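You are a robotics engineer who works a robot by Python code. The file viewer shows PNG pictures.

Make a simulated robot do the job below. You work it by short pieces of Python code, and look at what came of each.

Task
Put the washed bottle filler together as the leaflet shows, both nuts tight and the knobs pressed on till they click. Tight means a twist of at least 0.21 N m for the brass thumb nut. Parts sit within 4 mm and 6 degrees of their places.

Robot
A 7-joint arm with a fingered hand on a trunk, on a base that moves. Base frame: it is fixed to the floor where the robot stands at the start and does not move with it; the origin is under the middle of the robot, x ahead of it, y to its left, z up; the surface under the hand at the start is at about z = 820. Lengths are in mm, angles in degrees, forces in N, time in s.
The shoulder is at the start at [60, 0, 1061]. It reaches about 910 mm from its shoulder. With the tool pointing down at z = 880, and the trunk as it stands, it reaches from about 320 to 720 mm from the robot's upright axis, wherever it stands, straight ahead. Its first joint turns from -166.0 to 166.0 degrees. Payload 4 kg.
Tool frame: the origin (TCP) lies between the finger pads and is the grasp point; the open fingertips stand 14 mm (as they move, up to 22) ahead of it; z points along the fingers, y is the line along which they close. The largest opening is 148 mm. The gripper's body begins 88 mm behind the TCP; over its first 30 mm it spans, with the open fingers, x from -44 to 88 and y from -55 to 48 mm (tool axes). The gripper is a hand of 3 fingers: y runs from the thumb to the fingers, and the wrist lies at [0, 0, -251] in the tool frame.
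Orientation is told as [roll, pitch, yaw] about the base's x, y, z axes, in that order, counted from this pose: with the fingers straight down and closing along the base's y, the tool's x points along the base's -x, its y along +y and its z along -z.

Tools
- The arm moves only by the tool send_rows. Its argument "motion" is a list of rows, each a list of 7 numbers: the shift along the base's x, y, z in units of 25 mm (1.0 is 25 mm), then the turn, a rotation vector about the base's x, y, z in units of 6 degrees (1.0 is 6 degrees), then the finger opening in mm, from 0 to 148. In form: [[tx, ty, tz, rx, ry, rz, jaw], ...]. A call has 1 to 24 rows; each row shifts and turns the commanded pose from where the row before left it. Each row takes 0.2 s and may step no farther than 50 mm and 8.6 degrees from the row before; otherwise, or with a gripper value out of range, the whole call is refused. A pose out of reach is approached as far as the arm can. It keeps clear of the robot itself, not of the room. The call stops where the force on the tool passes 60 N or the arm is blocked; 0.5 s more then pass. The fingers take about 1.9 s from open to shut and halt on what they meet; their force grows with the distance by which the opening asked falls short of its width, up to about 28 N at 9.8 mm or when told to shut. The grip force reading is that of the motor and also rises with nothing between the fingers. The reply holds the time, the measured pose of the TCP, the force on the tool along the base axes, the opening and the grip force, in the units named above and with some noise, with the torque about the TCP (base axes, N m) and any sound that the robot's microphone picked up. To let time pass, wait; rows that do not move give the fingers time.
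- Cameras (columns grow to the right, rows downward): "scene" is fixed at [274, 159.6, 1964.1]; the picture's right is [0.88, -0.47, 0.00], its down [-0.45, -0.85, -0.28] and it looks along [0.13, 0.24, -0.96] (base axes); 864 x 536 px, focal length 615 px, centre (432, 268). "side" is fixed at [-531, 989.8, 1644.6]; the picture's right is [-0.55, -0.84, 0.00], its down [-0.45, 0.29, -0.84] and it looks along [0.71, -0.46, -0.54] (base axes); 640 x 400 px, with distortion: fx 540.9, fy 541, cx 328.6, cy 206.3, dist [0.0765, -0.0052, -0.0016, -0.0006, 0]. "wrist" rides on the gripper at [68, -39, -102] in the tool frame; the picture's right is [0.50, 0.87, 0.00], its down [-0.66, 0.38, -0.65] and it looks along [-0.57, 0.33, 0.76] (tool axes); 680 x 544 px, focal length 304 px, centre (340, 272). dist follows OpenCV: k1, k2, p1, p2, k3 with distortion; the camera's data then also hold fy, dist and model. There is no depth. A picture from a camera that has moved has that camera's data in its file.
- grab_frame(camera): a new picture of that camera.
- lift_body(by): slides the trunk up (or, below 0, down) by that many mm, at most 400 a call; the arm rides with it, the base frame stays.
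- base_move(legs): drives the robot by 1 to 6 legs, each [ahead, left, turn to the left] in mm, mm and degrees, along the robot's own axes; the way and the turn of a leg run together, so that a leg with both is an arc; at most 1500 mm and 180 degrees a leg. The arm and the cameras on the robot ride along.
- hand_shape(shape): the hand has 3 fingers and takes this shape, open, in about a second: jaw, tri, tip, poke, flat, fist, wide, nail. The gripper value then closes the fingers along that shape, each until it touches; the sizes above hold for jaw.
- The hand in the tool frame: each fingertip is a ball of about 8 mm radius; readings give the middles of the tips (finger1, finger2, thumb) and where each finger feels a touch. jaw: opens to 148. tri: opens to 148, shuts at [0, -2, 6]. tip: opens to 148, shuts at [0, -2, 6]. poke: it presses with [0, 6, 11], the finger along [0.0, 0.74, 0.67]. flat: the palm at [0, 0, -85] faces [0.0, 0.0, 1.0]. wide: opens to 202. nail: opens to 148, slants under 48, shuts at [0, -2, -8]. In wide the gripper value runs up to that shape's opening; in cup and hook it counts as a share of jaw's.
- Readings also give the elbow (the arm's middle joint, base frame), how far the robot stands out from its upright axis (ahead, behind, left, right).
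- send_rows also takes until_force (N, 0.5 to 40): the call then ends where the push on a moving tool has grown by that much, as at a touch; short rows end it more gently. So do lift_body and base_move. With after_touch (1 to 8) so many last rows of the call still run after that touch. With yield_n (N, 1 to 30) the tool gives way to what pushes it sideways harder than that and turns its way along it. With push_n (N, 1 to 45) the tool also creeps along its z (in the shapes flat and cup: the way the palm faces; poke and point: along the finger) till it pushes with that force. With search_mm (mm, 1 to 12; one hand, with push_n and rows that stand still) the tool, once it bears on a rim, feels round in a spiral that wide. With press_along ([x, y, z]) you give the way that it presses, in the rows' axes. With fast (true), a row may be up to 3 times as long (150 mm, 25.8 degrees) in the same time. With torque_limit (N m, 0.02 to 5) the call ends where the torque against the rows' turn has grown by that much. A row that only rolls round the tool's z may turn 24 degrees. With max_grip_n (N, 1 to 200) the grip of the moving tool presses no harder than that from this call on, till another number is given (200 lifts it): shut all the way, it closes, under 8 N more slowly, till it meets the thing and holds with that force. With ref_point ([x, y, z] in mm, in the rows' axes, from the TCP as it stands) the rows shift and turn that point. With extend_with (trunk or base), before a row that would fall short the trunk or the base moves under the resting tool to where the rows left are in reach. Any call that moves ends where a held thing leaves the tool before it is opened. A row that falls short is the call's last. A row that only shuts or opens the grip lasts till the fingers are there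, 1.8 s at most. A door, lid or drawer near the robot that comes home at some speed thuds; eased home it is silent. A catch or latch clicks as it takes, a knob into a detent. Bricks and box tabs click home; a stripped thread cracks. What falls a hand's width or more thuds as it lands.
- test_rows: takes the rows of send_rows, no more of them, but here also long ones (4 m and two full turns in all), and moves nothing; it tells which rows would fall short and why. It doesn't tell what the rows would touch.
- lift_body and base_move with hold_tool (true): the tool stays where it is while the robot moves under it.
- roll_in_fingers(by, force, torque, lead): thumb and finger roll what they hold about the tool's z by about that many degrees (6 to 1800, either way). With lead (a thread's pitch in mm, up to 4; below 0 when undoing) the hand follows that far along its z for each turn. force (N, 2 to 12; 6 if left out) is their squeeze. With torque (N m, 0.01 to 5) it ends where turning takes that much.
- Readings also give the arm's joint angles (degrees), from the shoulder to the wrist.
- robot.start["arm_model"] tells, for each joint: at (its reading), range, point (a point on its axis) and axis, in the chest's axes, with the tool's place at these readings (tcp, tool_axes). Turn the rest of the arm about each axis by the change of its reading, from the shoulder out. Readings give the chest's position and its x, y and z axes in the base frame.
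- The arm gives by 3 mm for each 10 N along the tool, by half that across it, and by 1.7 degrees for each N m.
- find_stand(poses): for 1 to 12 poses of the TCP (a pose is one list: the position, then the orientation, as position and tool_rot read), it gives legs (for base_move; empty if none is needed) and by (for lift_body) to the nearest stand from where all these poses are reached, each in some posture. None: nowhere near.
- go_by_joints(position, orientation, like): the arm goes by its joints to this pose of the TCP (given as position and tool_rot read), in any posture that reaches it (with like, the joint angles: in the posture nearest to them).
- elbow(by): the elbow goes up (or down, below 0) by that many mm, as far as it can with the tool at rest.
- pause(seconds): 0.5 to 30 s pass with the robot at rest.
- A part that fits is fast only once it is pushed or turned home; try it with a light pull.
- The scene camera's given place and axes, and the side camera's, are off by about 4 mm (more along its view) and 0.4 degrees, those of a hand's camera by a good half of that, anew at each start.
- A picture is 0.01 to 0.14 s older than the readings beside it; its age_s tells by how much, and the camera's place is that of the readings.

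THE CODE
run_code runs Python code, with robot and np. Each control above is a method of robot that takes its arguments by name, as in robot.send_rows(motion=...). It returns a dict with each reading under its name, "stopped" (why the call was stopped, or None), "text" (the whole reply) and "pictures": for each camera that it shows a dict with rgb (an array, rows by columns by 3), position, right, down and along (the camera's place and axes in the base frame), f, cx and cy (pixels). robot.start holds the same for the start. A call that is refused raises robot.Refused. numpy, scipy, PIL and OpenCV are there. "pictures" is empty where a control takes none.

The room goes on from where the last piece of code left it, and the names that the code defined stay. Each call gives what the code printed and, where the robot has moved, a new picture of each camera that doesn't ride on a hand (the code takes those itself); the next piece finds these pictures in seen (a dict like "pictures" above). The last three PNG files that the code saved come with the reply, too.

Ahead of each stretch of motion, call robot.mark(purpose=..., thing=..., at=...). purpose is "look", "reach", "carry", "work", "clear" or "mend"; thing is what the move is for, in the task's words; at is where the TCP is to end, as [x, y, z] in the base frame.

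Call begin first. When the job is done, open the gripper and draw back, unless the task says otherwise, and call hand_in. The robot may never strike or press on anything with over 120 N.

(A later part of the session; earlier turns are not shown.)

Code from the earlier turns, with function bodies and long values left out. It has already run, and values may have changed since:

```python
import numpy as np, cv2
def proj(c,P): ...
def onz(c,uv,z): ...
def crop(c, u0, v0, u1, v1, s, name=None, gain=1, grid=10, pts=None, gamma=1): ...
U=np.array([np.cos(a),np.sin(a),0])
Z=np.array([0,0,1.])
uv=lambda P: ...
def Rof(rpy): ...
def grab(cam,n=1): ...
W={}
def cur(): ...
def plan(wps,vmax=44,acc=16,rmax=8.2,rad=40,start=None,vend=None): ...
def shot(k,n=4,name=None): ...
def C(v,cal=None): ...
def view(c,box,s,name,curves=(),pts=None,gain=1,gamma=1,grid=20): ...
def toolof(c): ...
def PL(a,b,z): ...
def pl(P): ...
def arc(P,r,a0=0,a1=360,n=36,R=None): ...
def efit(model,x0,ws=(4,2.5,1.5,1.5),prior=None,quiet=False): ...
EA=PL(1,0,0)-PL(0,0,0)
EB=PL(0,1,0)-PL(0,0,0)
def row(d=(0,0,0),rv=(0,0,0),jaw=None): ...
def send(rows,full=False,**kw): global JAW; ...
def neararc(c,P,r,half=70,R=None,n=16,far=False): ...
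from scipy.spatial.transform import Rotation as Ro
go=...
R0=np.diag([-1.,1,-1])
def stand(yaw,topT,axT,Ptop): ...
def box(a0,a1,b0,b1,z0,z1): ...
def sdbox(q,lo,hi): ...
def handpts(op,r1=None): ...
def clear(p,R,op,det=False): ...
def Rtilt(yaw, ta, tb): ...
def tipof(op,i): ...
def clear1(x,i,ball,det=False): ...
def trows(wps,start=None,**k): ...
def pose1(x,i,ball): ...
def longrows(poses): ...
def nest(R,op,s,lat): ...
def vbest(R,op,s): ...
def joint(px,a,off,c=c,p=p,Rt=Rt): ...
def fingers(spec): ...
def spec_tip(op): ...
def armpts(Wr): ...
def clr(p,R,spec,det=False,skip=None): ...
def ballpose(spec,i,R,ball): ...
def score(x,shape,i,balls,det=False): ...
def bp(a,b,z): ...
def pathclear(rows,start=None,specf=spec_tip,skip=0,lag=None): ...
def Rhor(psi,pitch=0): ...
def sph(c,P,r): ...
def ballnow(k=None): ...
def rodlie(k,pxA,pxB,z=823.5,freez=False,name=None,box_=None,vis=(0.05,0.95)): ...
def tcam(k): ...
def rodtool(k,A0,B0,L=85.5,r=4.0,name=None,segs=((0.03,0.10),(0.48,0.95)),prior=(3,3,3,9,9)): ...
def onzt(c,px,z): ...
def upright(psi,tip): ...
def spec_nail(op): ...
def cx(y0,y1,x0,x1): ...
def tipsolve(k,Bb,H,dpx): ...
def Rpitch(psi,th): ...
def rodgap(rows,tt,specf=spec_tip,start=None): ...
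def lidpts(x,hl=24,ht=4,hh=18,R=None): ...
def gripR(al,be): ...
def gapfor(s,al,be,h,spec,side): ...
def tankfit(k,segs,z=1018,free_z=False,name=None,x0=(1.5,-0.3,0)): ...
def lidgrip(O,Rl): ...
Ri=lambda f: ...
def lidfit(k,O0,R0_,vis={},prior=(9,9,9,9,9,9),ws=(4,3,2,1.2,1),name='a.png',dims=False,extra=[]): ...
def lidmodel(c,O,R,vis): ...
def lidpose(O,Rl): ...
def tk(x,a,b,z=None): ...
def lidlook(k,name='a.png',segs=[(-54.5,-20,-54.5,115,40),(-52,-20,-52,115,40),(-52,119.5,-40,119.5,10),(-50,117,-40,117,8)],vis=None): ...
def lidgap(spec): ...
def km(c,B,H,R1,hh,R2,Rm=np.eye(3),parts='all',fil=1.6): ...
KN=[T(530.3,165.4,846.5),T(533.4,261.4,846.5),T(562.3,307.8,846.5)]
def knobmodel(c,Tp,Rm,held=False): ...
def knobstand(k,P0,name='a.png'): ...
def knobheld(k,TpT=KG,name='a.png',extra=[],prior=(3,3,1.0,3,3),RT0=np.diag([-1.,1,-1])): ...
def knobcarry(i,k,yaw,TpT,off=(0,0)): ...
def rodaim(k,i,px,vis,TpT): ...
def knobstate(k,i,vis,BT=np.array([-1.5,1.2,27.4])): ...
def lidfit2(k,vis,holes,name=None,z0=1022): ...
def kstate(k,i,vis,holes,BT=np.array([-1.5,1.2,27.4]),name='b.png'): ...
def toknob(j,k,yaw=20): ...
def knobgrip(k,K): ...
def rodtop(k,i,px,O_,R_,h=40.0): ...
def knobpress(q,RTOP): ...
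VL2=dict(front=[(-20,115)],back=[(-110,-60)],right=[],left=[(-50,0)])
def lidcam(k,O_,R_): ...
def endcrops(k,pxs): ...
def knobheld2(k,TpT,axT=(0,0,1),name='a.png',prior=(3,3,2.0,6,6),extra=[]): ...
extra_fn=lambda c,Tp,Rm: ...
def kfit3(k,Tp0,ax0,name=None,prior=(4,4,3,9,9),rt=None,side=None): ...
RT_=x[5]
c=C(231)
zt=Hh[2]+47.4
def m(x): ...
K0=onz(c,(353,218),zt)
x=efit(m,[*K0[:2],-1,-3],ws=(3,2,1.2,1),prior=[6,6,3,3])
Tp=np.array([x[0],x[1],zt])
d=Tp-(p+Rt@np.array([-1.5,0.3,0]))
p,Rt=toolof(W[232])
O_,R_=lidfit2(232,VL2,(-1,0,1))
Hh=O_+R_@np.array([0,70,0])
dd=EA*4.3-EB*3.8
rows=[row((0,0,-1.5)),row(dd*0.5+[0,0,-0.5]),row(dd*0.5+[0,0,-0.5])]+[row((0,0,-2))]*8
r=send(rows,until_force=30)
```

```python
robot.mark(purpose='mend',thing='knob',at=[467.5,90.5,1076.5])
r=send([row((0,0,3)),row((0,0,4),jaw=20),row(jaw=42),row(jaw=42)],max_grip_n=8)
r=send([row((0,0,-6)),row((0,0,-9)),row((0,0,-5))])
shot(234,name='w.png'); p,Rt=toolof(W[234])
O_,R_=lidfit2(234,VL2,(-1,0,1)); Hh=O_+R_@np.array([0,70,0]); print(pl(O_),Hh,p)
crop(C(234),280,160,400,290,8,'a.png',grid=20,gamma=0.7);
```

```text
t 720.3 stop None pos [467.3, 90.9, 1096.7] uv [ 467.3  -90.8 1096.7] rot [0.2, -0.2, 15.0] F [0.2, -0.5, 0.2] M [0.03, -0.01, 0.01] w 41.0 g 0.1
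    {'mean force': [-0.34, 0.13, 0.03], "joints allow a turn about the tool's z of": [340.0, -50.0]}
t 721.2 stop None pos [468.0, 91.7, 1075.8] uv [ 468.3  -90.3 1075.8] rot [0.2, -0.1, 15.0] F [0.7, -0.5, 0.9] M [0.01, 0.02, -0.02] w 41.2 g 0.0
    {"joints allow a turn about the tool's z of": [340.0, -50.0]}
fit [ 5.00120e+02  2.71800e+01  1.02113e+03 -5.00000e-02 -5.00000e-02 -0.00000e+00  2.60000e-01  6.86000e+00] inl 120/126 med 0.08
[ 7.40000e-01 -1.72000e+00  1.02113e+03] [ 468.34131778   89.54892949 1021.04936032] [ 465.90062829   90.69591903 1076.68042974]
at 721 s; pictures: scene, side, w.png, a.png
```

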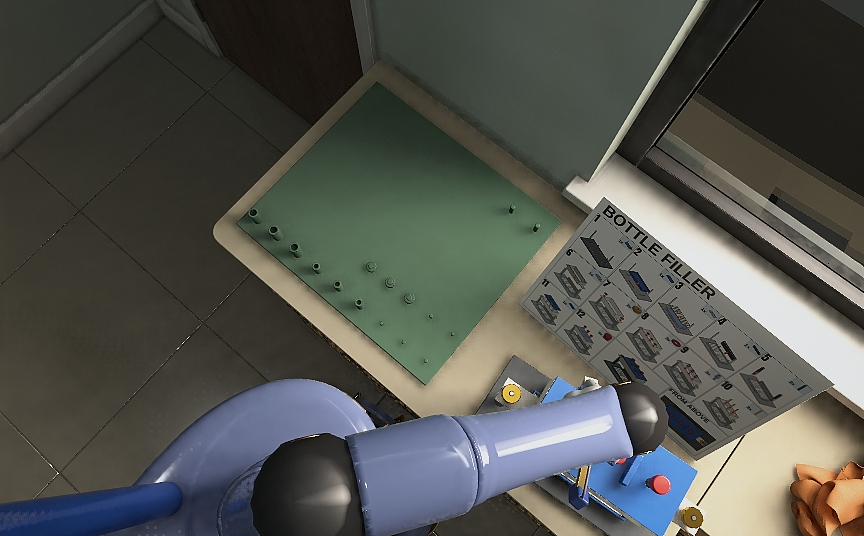

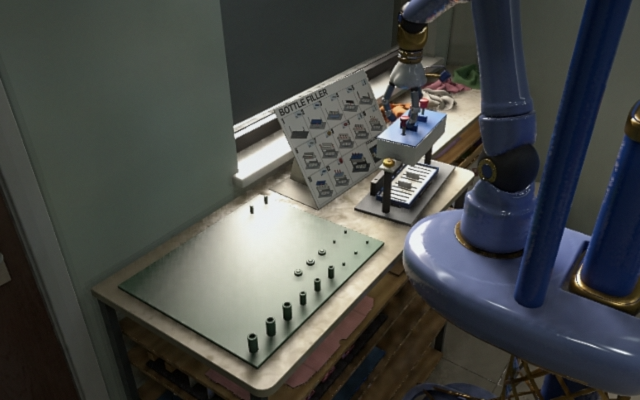

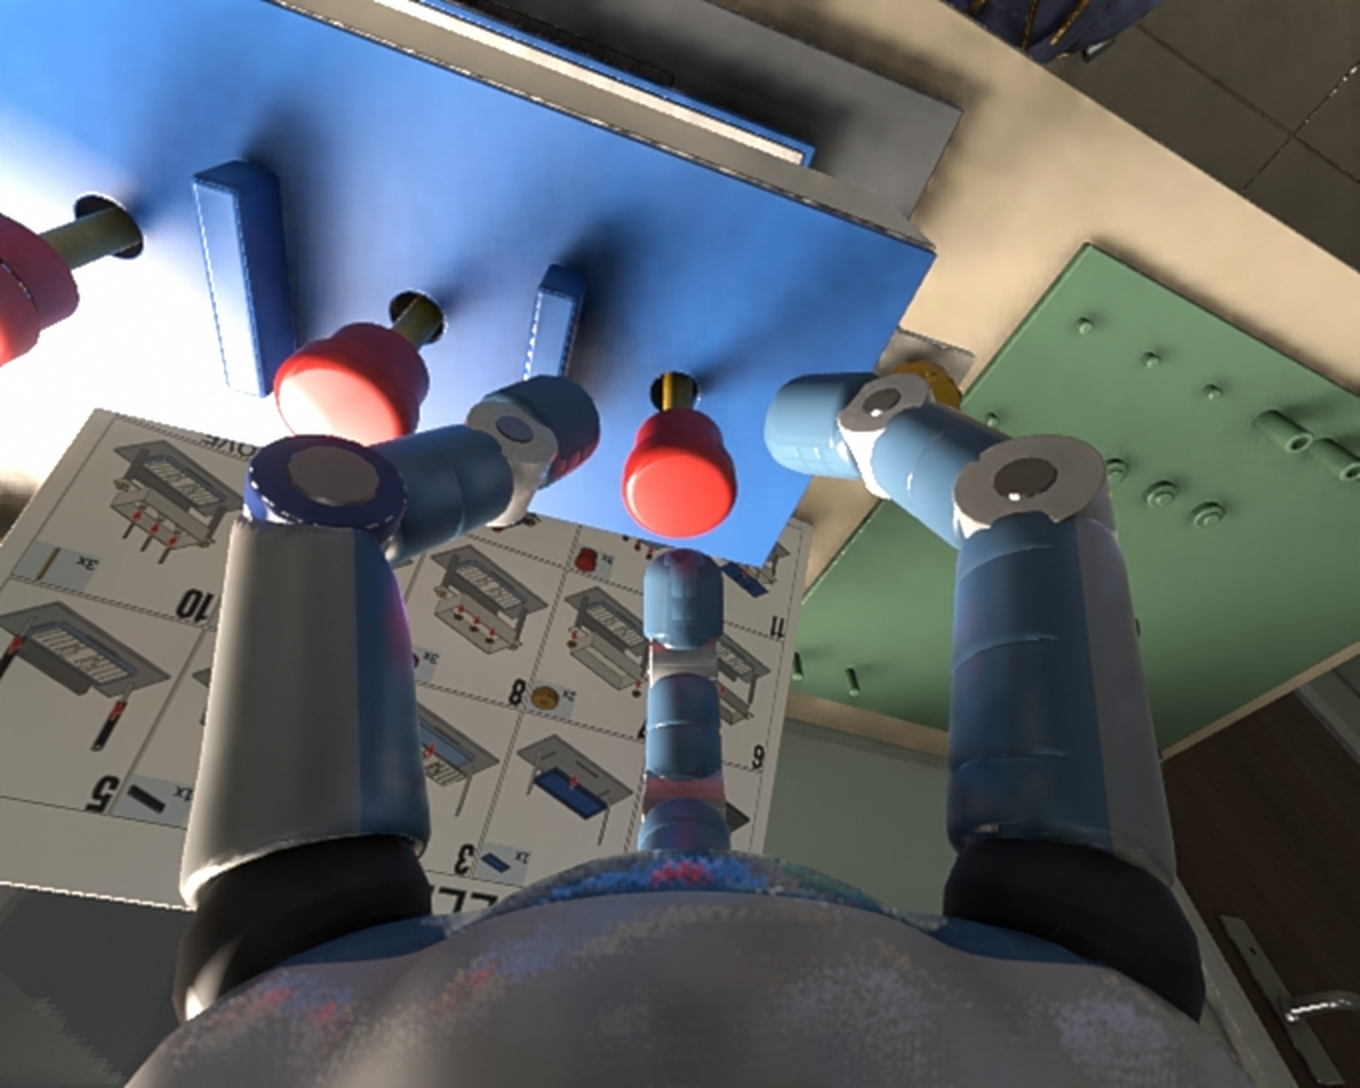

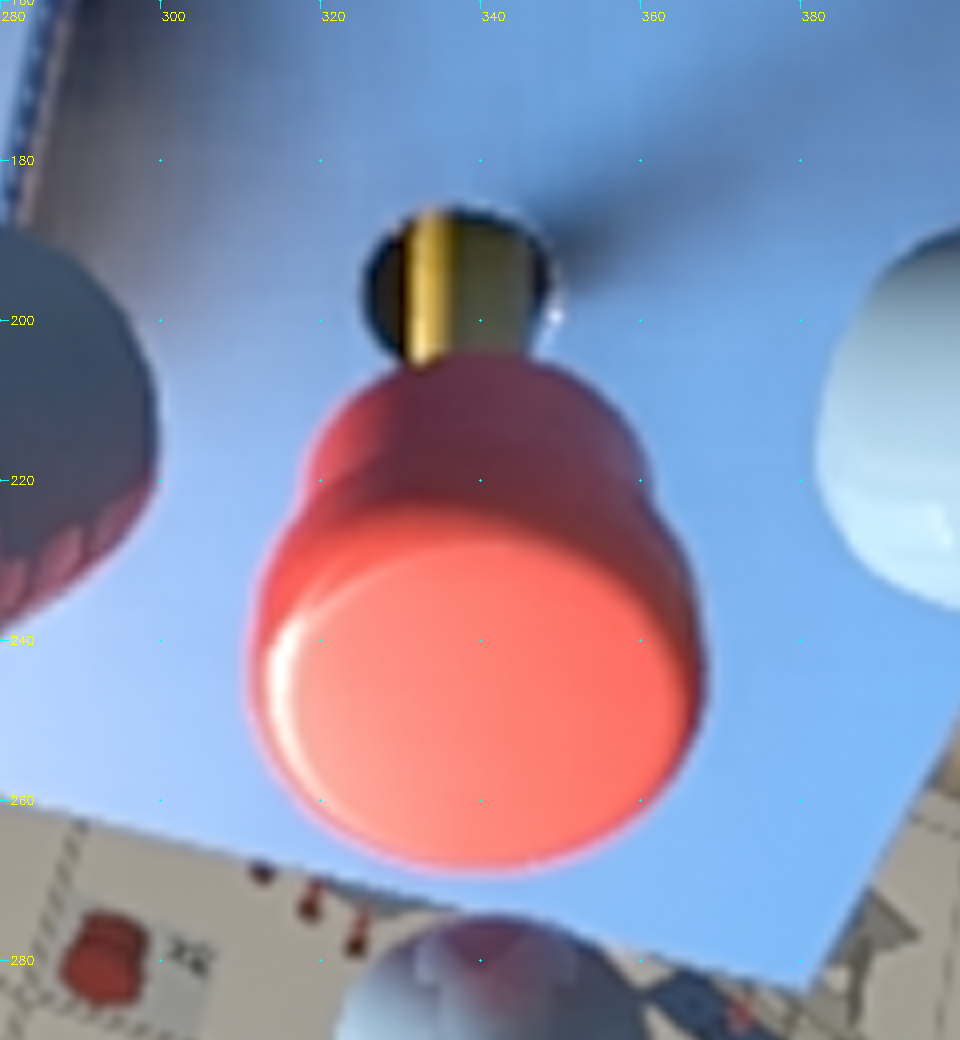

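```python
Tp,Rm,x=kfit3(234,onz(C(234),(339.5,248),Hh[2]+47.5),(0,0),name=None,rt=RT_,prior=(5,5,.7,2,2)); print(R_.T@(Tp-Hh))
d=Tp-(p+Rt@np.array([-1.5,0.3,6.5])); print(d); assert np.linalg.norm(d)<3.5
r=send([row(d,jaw=32),row(jaw=12),row()]); print(r['fingertips'])
r=send([row((0,0,4)),row((0,0,8)),row((0,0,8))])
shot(235); p,Rt=toolof(W[235]); Tp,Rm,x=kfit3(235,p+Rt@np.array([-1.8,0.8,6]),(0,0),name='a.png',rt=RT_)
cs=C(grab('side',10)); crop(cs,392,100,418,140,26,'b.png',grid=5,gamma=0.7);
```

```text
fit [ 4.67960e+02  9.14900e+01  1.06838e+03 -1.00000e-01 -5.00000e-01] inl 78/80 med 0.10
234 top [ 467.96   91.49 1068.38] axis [-0.009  0.002  1.   ] tool top [-2.17  0.2   8.31] bottom [-2.26  0.04 30.31]
[ 0.55994677  1.84281962 47.335407  ]
[ 0.6751532   0.08306259 -1.80420908]
t 722.5 stop None pos [467.3, 91.3, 1074.7] uv [ 467.5  -90.4 1074.7] rot [0.2, -0.2, 15.0] F [-0.2, -0.2, 0.0] M [-0.01, 0.02, 0.02] w 23.3 g 7.8
    {'mean force': [-0.03, 0.14, -0.19], 'touch': [[12.0, 7.4, 4.2], [-11.8, 6.3, 3.8], [0.5, -12.3, 3.7]], "joints allow a turn about the tool's z of": [340.0, -50.0]}
[[16.5, 9.2, 4.8], [-15.7, 9.4, 5.2], [0.1, -17.9, 5.1]]
t 723.5 stop None pos [468.7, 93.6, 1094.8] uv [ 469.6  -88.8 1094.8] rot [0.2, -0.2, 15.0] F [0.3, -1.1, -0.1] M [0.0, -0.03, 0.0] w 23.2 g 8.1
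    {'touch': [[12.1, 6.8, 4.4], [-11.4, 6.7, 4.3], [-0.2, -12.0, 3.2]], "joints allow a turn about the tool's z of": [340.0, -50.0]}
fit [ 467.49   93.36 1093.65    4.33    5.32] inl 43/80 med 0.17
235 top [ 467.49   93.36 1093.65] axis [ 0.093 -0.075  0.993] tool top [-1.08  0.59  2.44] bottom [ 0.56  2.63 24.29]
at 724 s; pictures: scene, side, a.png, b.png
```

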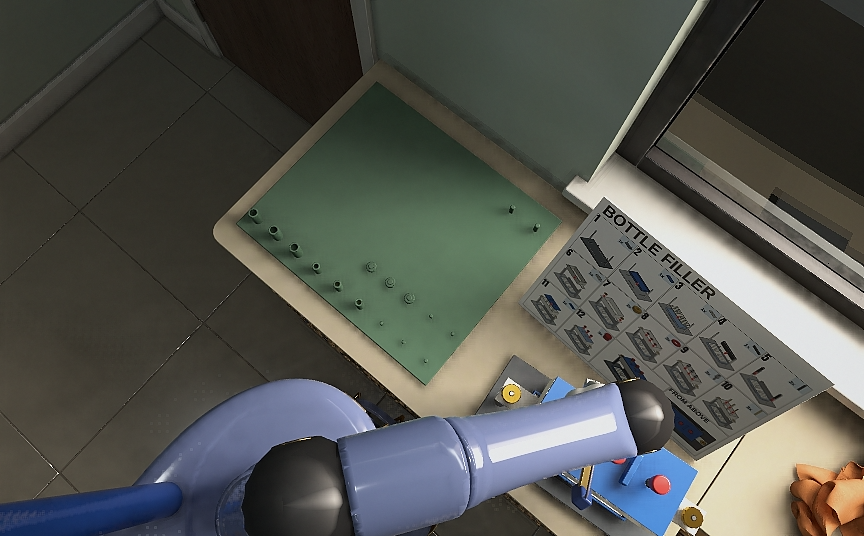

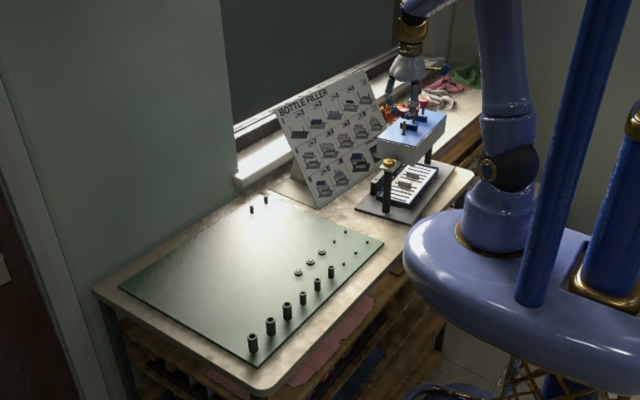

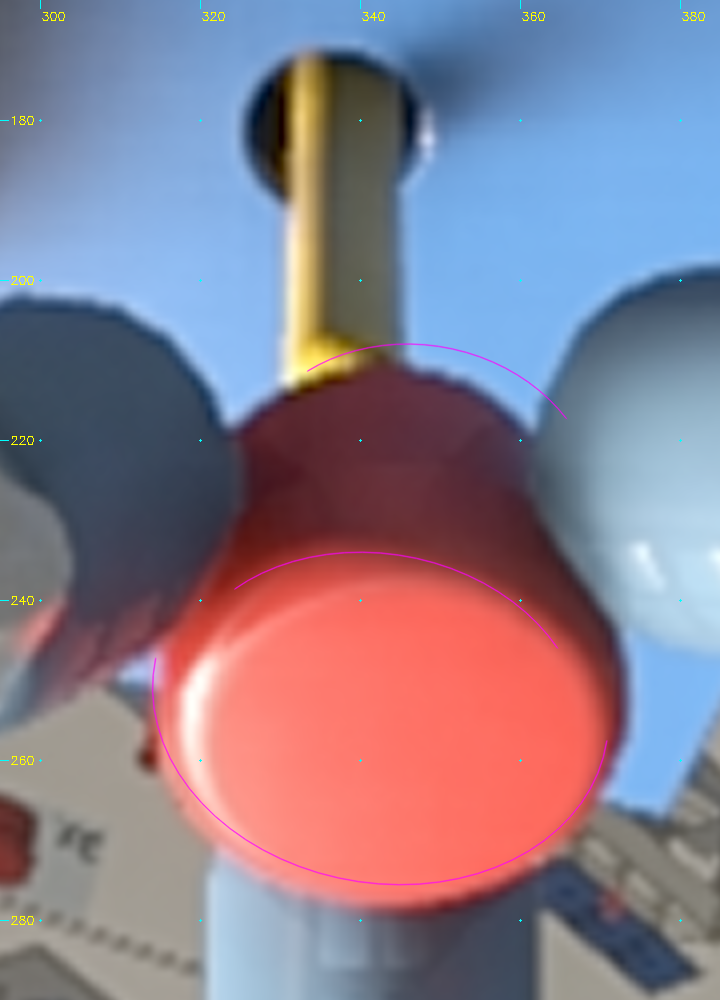

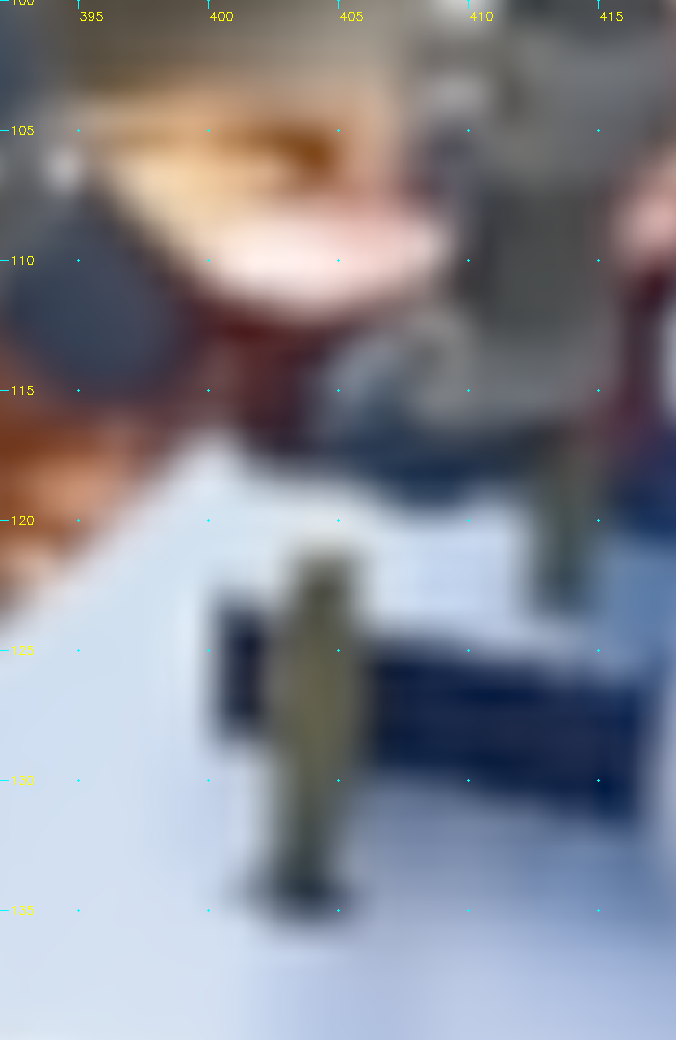

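```python
p,Rt=toolof(W[235]); Tp,Rm,x=kfit3(235,onz(C(235),(344,257.5),p[2]-3.5),(-3,0),name='a.png',rt=RT_)
axT=Rt.T@-Rm[:,2]; TpT=Rt.T@(Tp-p)
Pg,Rg=stand(20,TpT,axT,KN[0]+U*3); Ph=Pg+Z*7; p0,Ra=cur(); print(uv(Pg),Rg)
q=pl(Ph)
wps=[(p0+Z*24,None,None),(PL(q[0]*0.45,215,1118),Rg,None),(Ph+Z*70,Rg,None),(Ph,Rg,None)]
rows=plan(wps,vmax=44,acc=11,rad=[14,70,40]); pc=[x[1] for x in pathclear(rows)]; print(len(rows),pc)
pp=p0.copy()
for q in rows: pp=pp+25*np.array(q[:3]); print(pl(pp-Z*25).round(0).astype(int),end='')
print(robot.test_rows(motion=rows[:24])['text'])
```

```text
fit [ 467.31   94.64 1094.73   -2.39   -1.32] inl 76/80 med 0.14
235 top [ 467.31   94.64 1094.73] axis [-0.023  0.042  0.999] tool top [-1.24  1.88  1.37] bottom [-1.39  0.78 23.34]
[532.  163.5 847.8] [[-0.93961569 -0.34143531 -0.02332978]
 [-0.34216796  0.93856884  0.04482878]
 [ 0.00659048  0.05010452 -0.99872223]]
14 [25.0, 40.3, 43.9, 65.8, 91.3, 89.7, 76.0, 67.5, 66.9, 82.3, 76.0, 47.1, 28.8, 21.3]
[   3   72 1077][   5   78 1093][  12  106 1094][  21  145 1093][  32  186 1087][  44  221 1067][  54  247 1034][ 63 266 997][ 72 286 959][ 81 305 922][ 86 316 884][ 87 318 856][ 87 318 837][ 87 318 830]every row is in reach
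fingertips at the last pose, as now bent (base frame): [[412.0, 351.0, 849.0], [443.0, 363.0, 849.0], [437.0, 333.0, 848.0]]
at 724 s; pictures: scene, side, a.png
```

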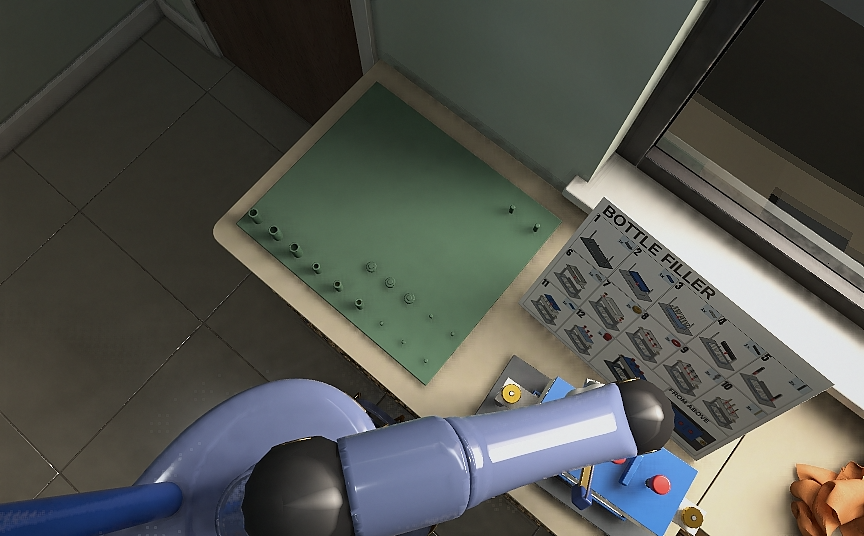

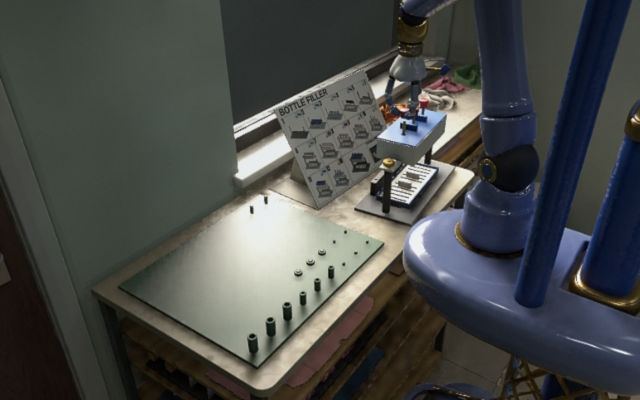

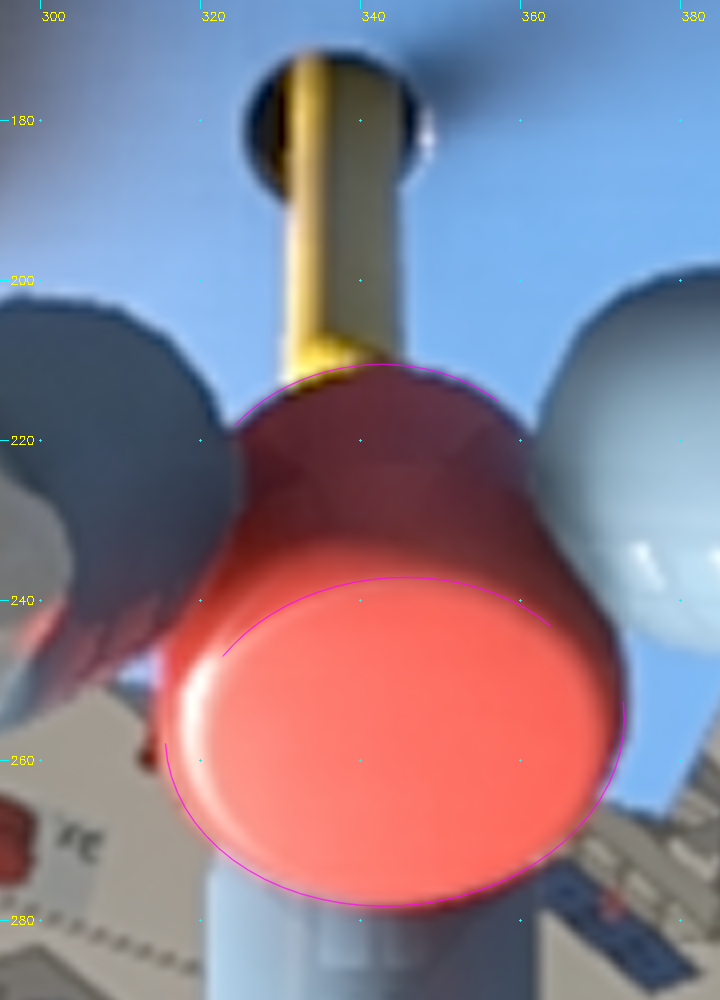

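```python
robot.mark(purpose='mend',thing='knob',at=[float(x) for x in Pg])
r=go(wps,vmax=44,acc=11,rad=[14,70,40]); assert r is not None and not r['stopped']
r=send([row((0,0,-2))]*7,until_force=2.5)
shot(236,name='w.png')
```

```text
t 726.8 stop None pos [432.1, 348.3, 853.5] uv [531.1 161.1 853.5] rot [2.8, 0.3, 20.0] F [0.1, -0.1, -0.3] M [0.01, -0.01, 0.03] w 23.2 g 7.9
    {'touch': [[11.1, 7.0, 2.7], [-12.6, 6.4, 3.6], [-0.7, -12.0, 1.7]], "joints allow a turn about the tool's z of": [320.0, -140.0]}
t 728.8 stop stopped in row 7: the force on the tool changed by as much as was asked; the commanded pose now lies on the row's line, as far along as the tool got pos [432.1, 348.5, 843.6] uv [531.2 161.3 843.6] rot [2.8, 0.3, 20.0] F [-0.3, 0.3, 2.4] M [0.0, 0.01, 0.01] w 22.7 g 8.6
    {'touch': [[9.4, 6.0, 3.7], [-10.3, 6.8, 3.6], [-0.4, -12.1, 4.7]], "joints allow a turn about the tool's z of": [320.0, -140.0], 'stopped in row 7': "the force on the tool changed by as much as was asked; the commanded pose now lies on the row's line, as far along as the tool got"}
at 729 s; pictures: scene, side, w.png
```

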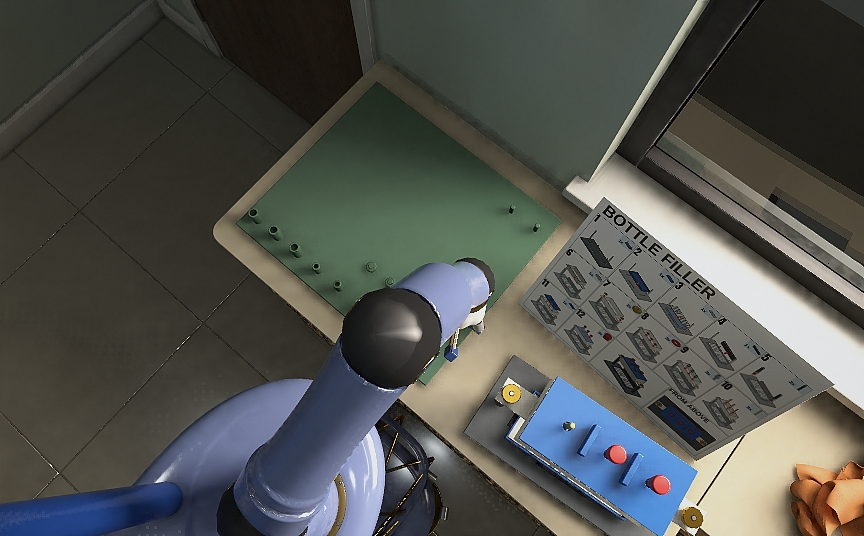

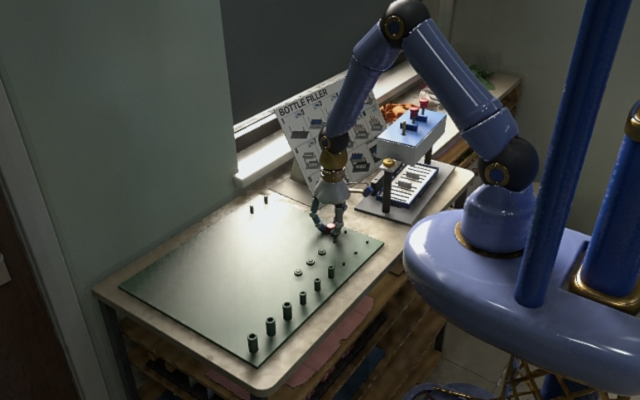

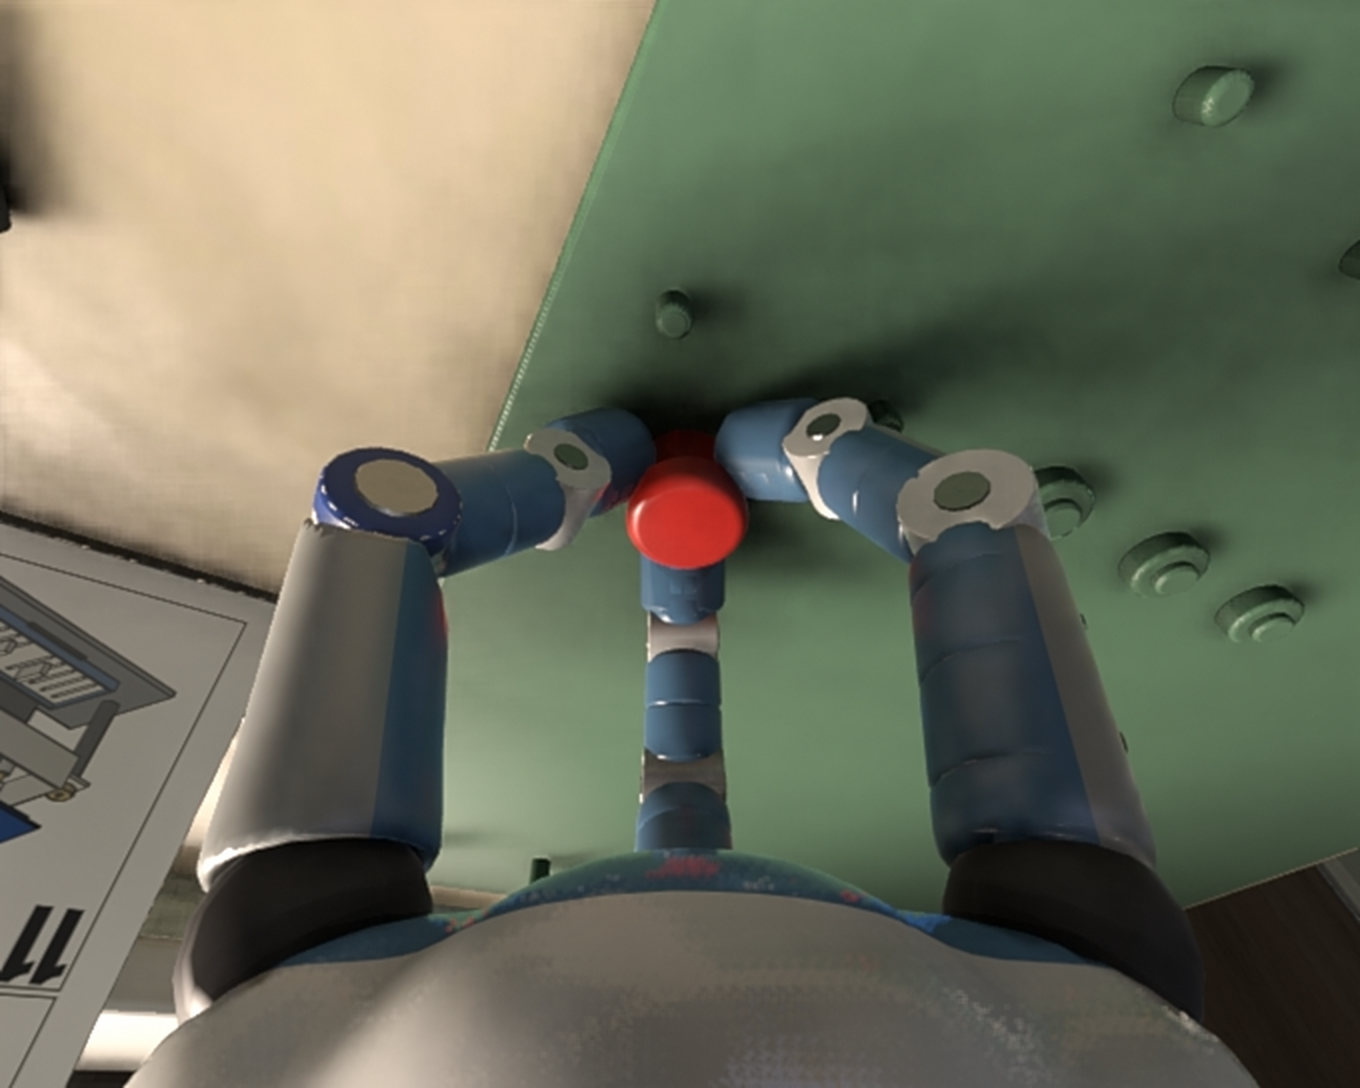

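```python
sc=C(grab('scene',8)); crop(sc,490,360,720,536,5.5,'a.png',grid=20)
cs=C(grab('side',8)); crop(cs,365,90,455,175,12,'b.png',grid=10)
def Rlay(psi,th): return Rpitch(psi,th)@Ro.from_rotvec([0,0,np.radians(-30)]).as_matrix()
for th in (90,18):
    R=Rlay(58,th); print(th,R.round(2), Ro.from_matrix(R@R0.T).as_euler('xyz',degrees=True).round(1),'down in tool',(R.T@-Z).round(2))
```

```text
90 [[-0.34  0.94 -0.  ]
 [ 0.94  0.34 -0.  ]
 [-0.    0.   -1.  ]] [  0.   0. -70.] down in tool [ 0. -0.  1.]
18 [[-0.45  0.88  0.17]
 [ 0.35  0.    0.94]
 [ 0.82  0.48 -0.31]] [ 57.   55.5 -38.2] down in tool [-0.82 -0.48  0.31]
at 729 s; pictures: a.png, b.png
```

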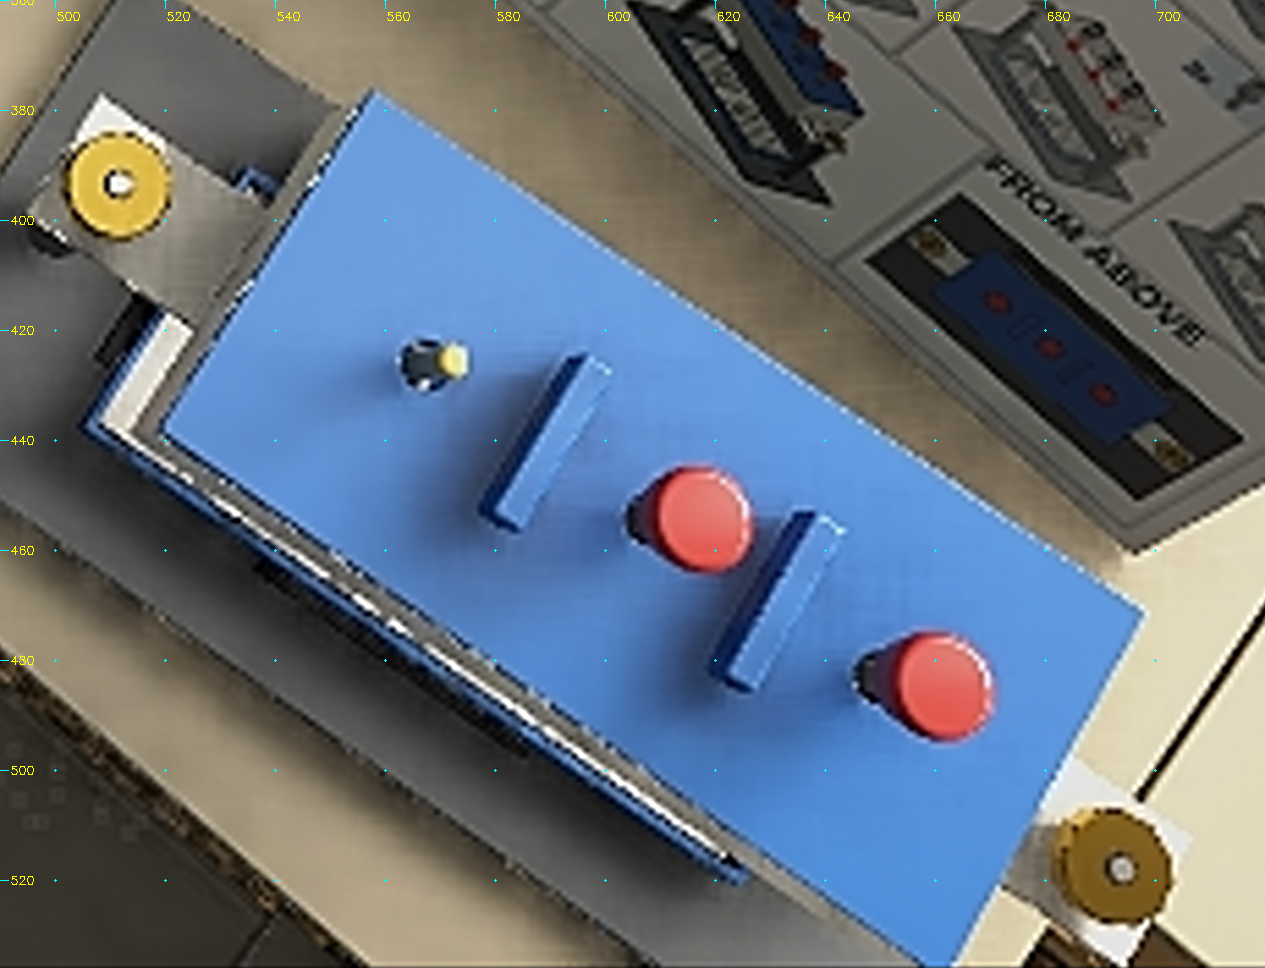

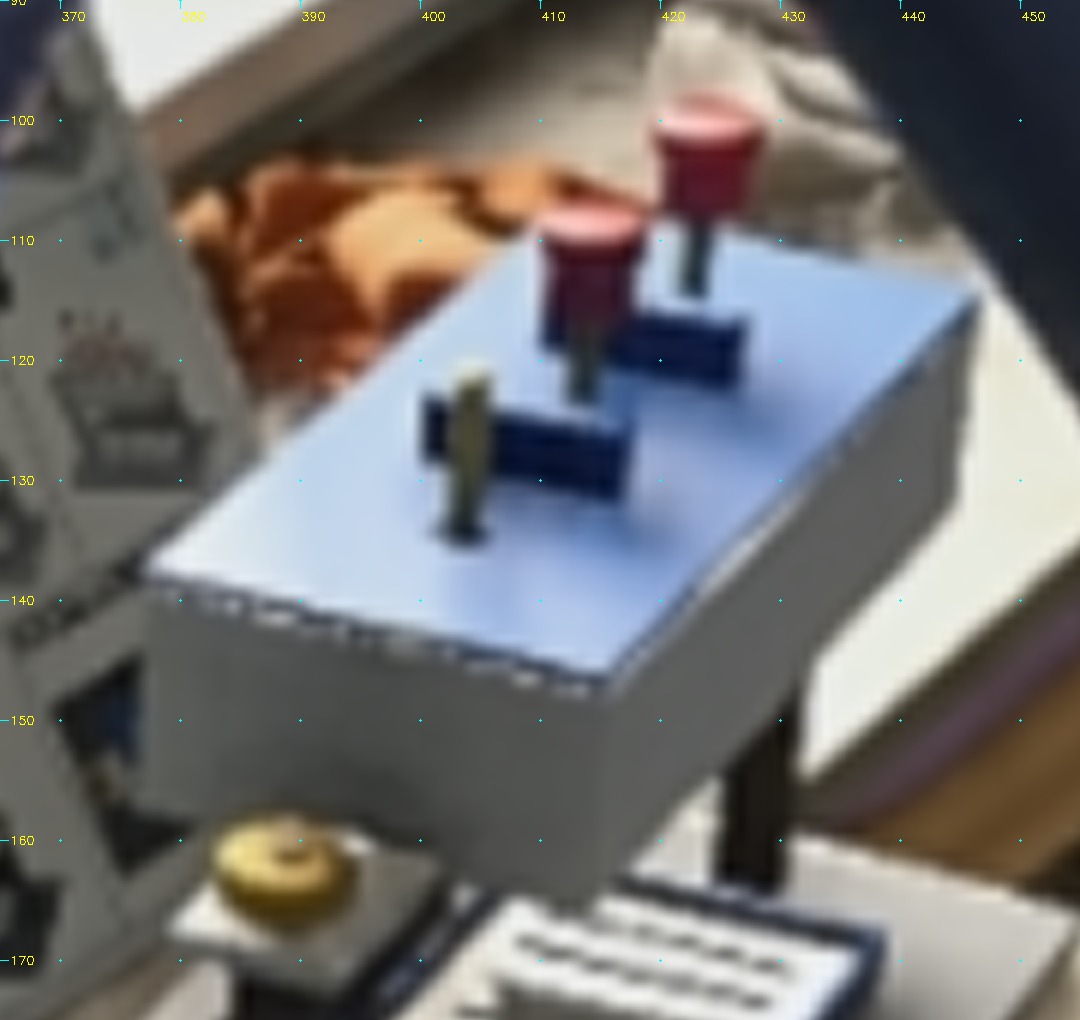

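```python
robot.mark(purpose='clear',thing='knob',at=[float(x) for x in cur()[0]+Z*30])
r=send([row(jaw=40)]); assert not r['stopped']
p0,Ra=cur(); Rg=Rof([0,0,-70]); RTOPW=np.array([467.6,91.2,1061.5]); Ph=RTOPW+Z*27-Rg@np.array([-1.6,0.4,0]); q=pl(p0)
wps=[(p0+Z*60,Ra,40),(PL(q[0]*0.5,235,1085),Rof([0,0,-40]),30),(PL(2,110,1112),Rof([0,0,-66]),24),(Ph,Rg,24)]
rows=plan(wps,vmax=46,acc=12,rad=[30,70,25]); pc=pathclear(rows); print(len(rows),pc)
pp=p0.copy()
for q in rows: pp=pp+25*np.array(q[:3]); print(pl(pp).round(0).astype(int),end='')
print(robot.test_rows(motion=rows[:24])['text'])
```

```text
t 730.3 stop None pos [430.9, 349.9, 843.8] uv [530.6 163.  843.8] rot [2.7, 0.3, 20.0] F [-1.1, 1.7, 4.9] M [-0.1, -0.04, -0.02] w 44.4 g 0.0
    {'mean force': [-0.14, 0.48, 2.18], 'touch': [None, None, [-1.4, -31.7, 13.8]], "joints allow a turn about the tool's z of": [320.0, -140.0]}
16 [('table', 18.0), ('table', 38.1), ('table', 69.8), ('post', 68.2), ('post', 55.3), ('post', 51.3), ('post', 56.0), ('post', 61.9), ('post', 66.3), ('post', 73.7), ('tank', 81.3), ('tank', 70.0), ('rods', 43.8), ('rods', 25.9), ('rods', 15.5), ('rods', 11.2)]
[ 86 317 852][ 86 317 872][ 84 314 904][ 78 303 934][ 73 292 959][ 67 281 983][  61  270 1007][  55  259 1032][  49  244 1054][  41  225 1074][  31  199 1090][  20  164 1100][   7  126 1108][   2   96 1103][   1   79 1093][   1   72 1088]every row is in reach
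fingertips at the last pose, as now bent (base frame): [[472.0, 119.0, 1082.0], [488.0, 74.0, 1082.0], [439.0, 81.0, 1082.0]]
at 730 s; pictures: scene, side
```

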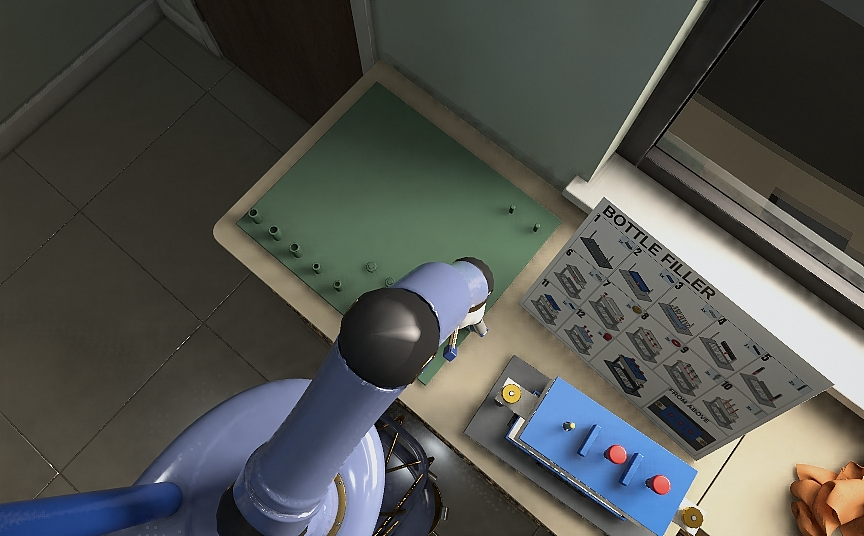

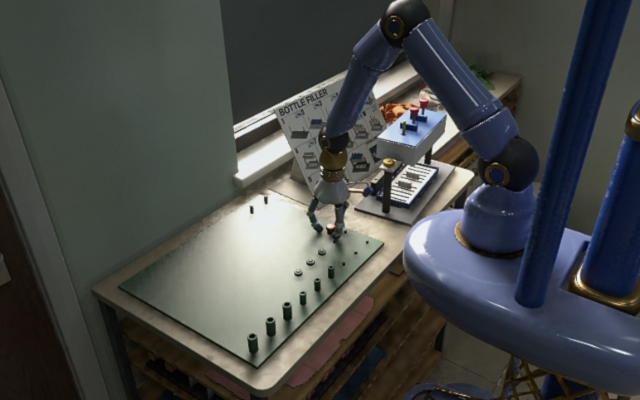

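```python
robot.mark(purpose='mend',thing='rod',at=[float(x) for x in Ph-Z*33])
r=go(wps,vmax=46,acc=12,rad=[30,70,25]); assert r is not None and not r['stopped']
shot(237,name='w.png'); c=C(237); p,Rt=toolof(W[237]); print(p)
print(proj(c,[RTOPW,RTOPW-Z*40]))
crop(c,290,120,400,260,8,'a.png',grid=20,gamma=0.7);
```

```text
t 733.9 stop None pos [467.2, 91.1, 1087.0] uv [ 467.3  -90.5 1087. ] rot [0.2, 0.4, -69.9] F [1.2, -0.3, 0.0] M [0.04, 0.05, 0.0] w 24.0 g 0.0
    {"joints allow a turn about the tool's z of": [260.0, -140.0]}
[ 465.4402714    91.54726396 1087.40371477]
[[344.06956436 227.72079736]
 [343.23452661 191.51039772]]
at 734 s; pictures: scene, side, w.png, a.png
```

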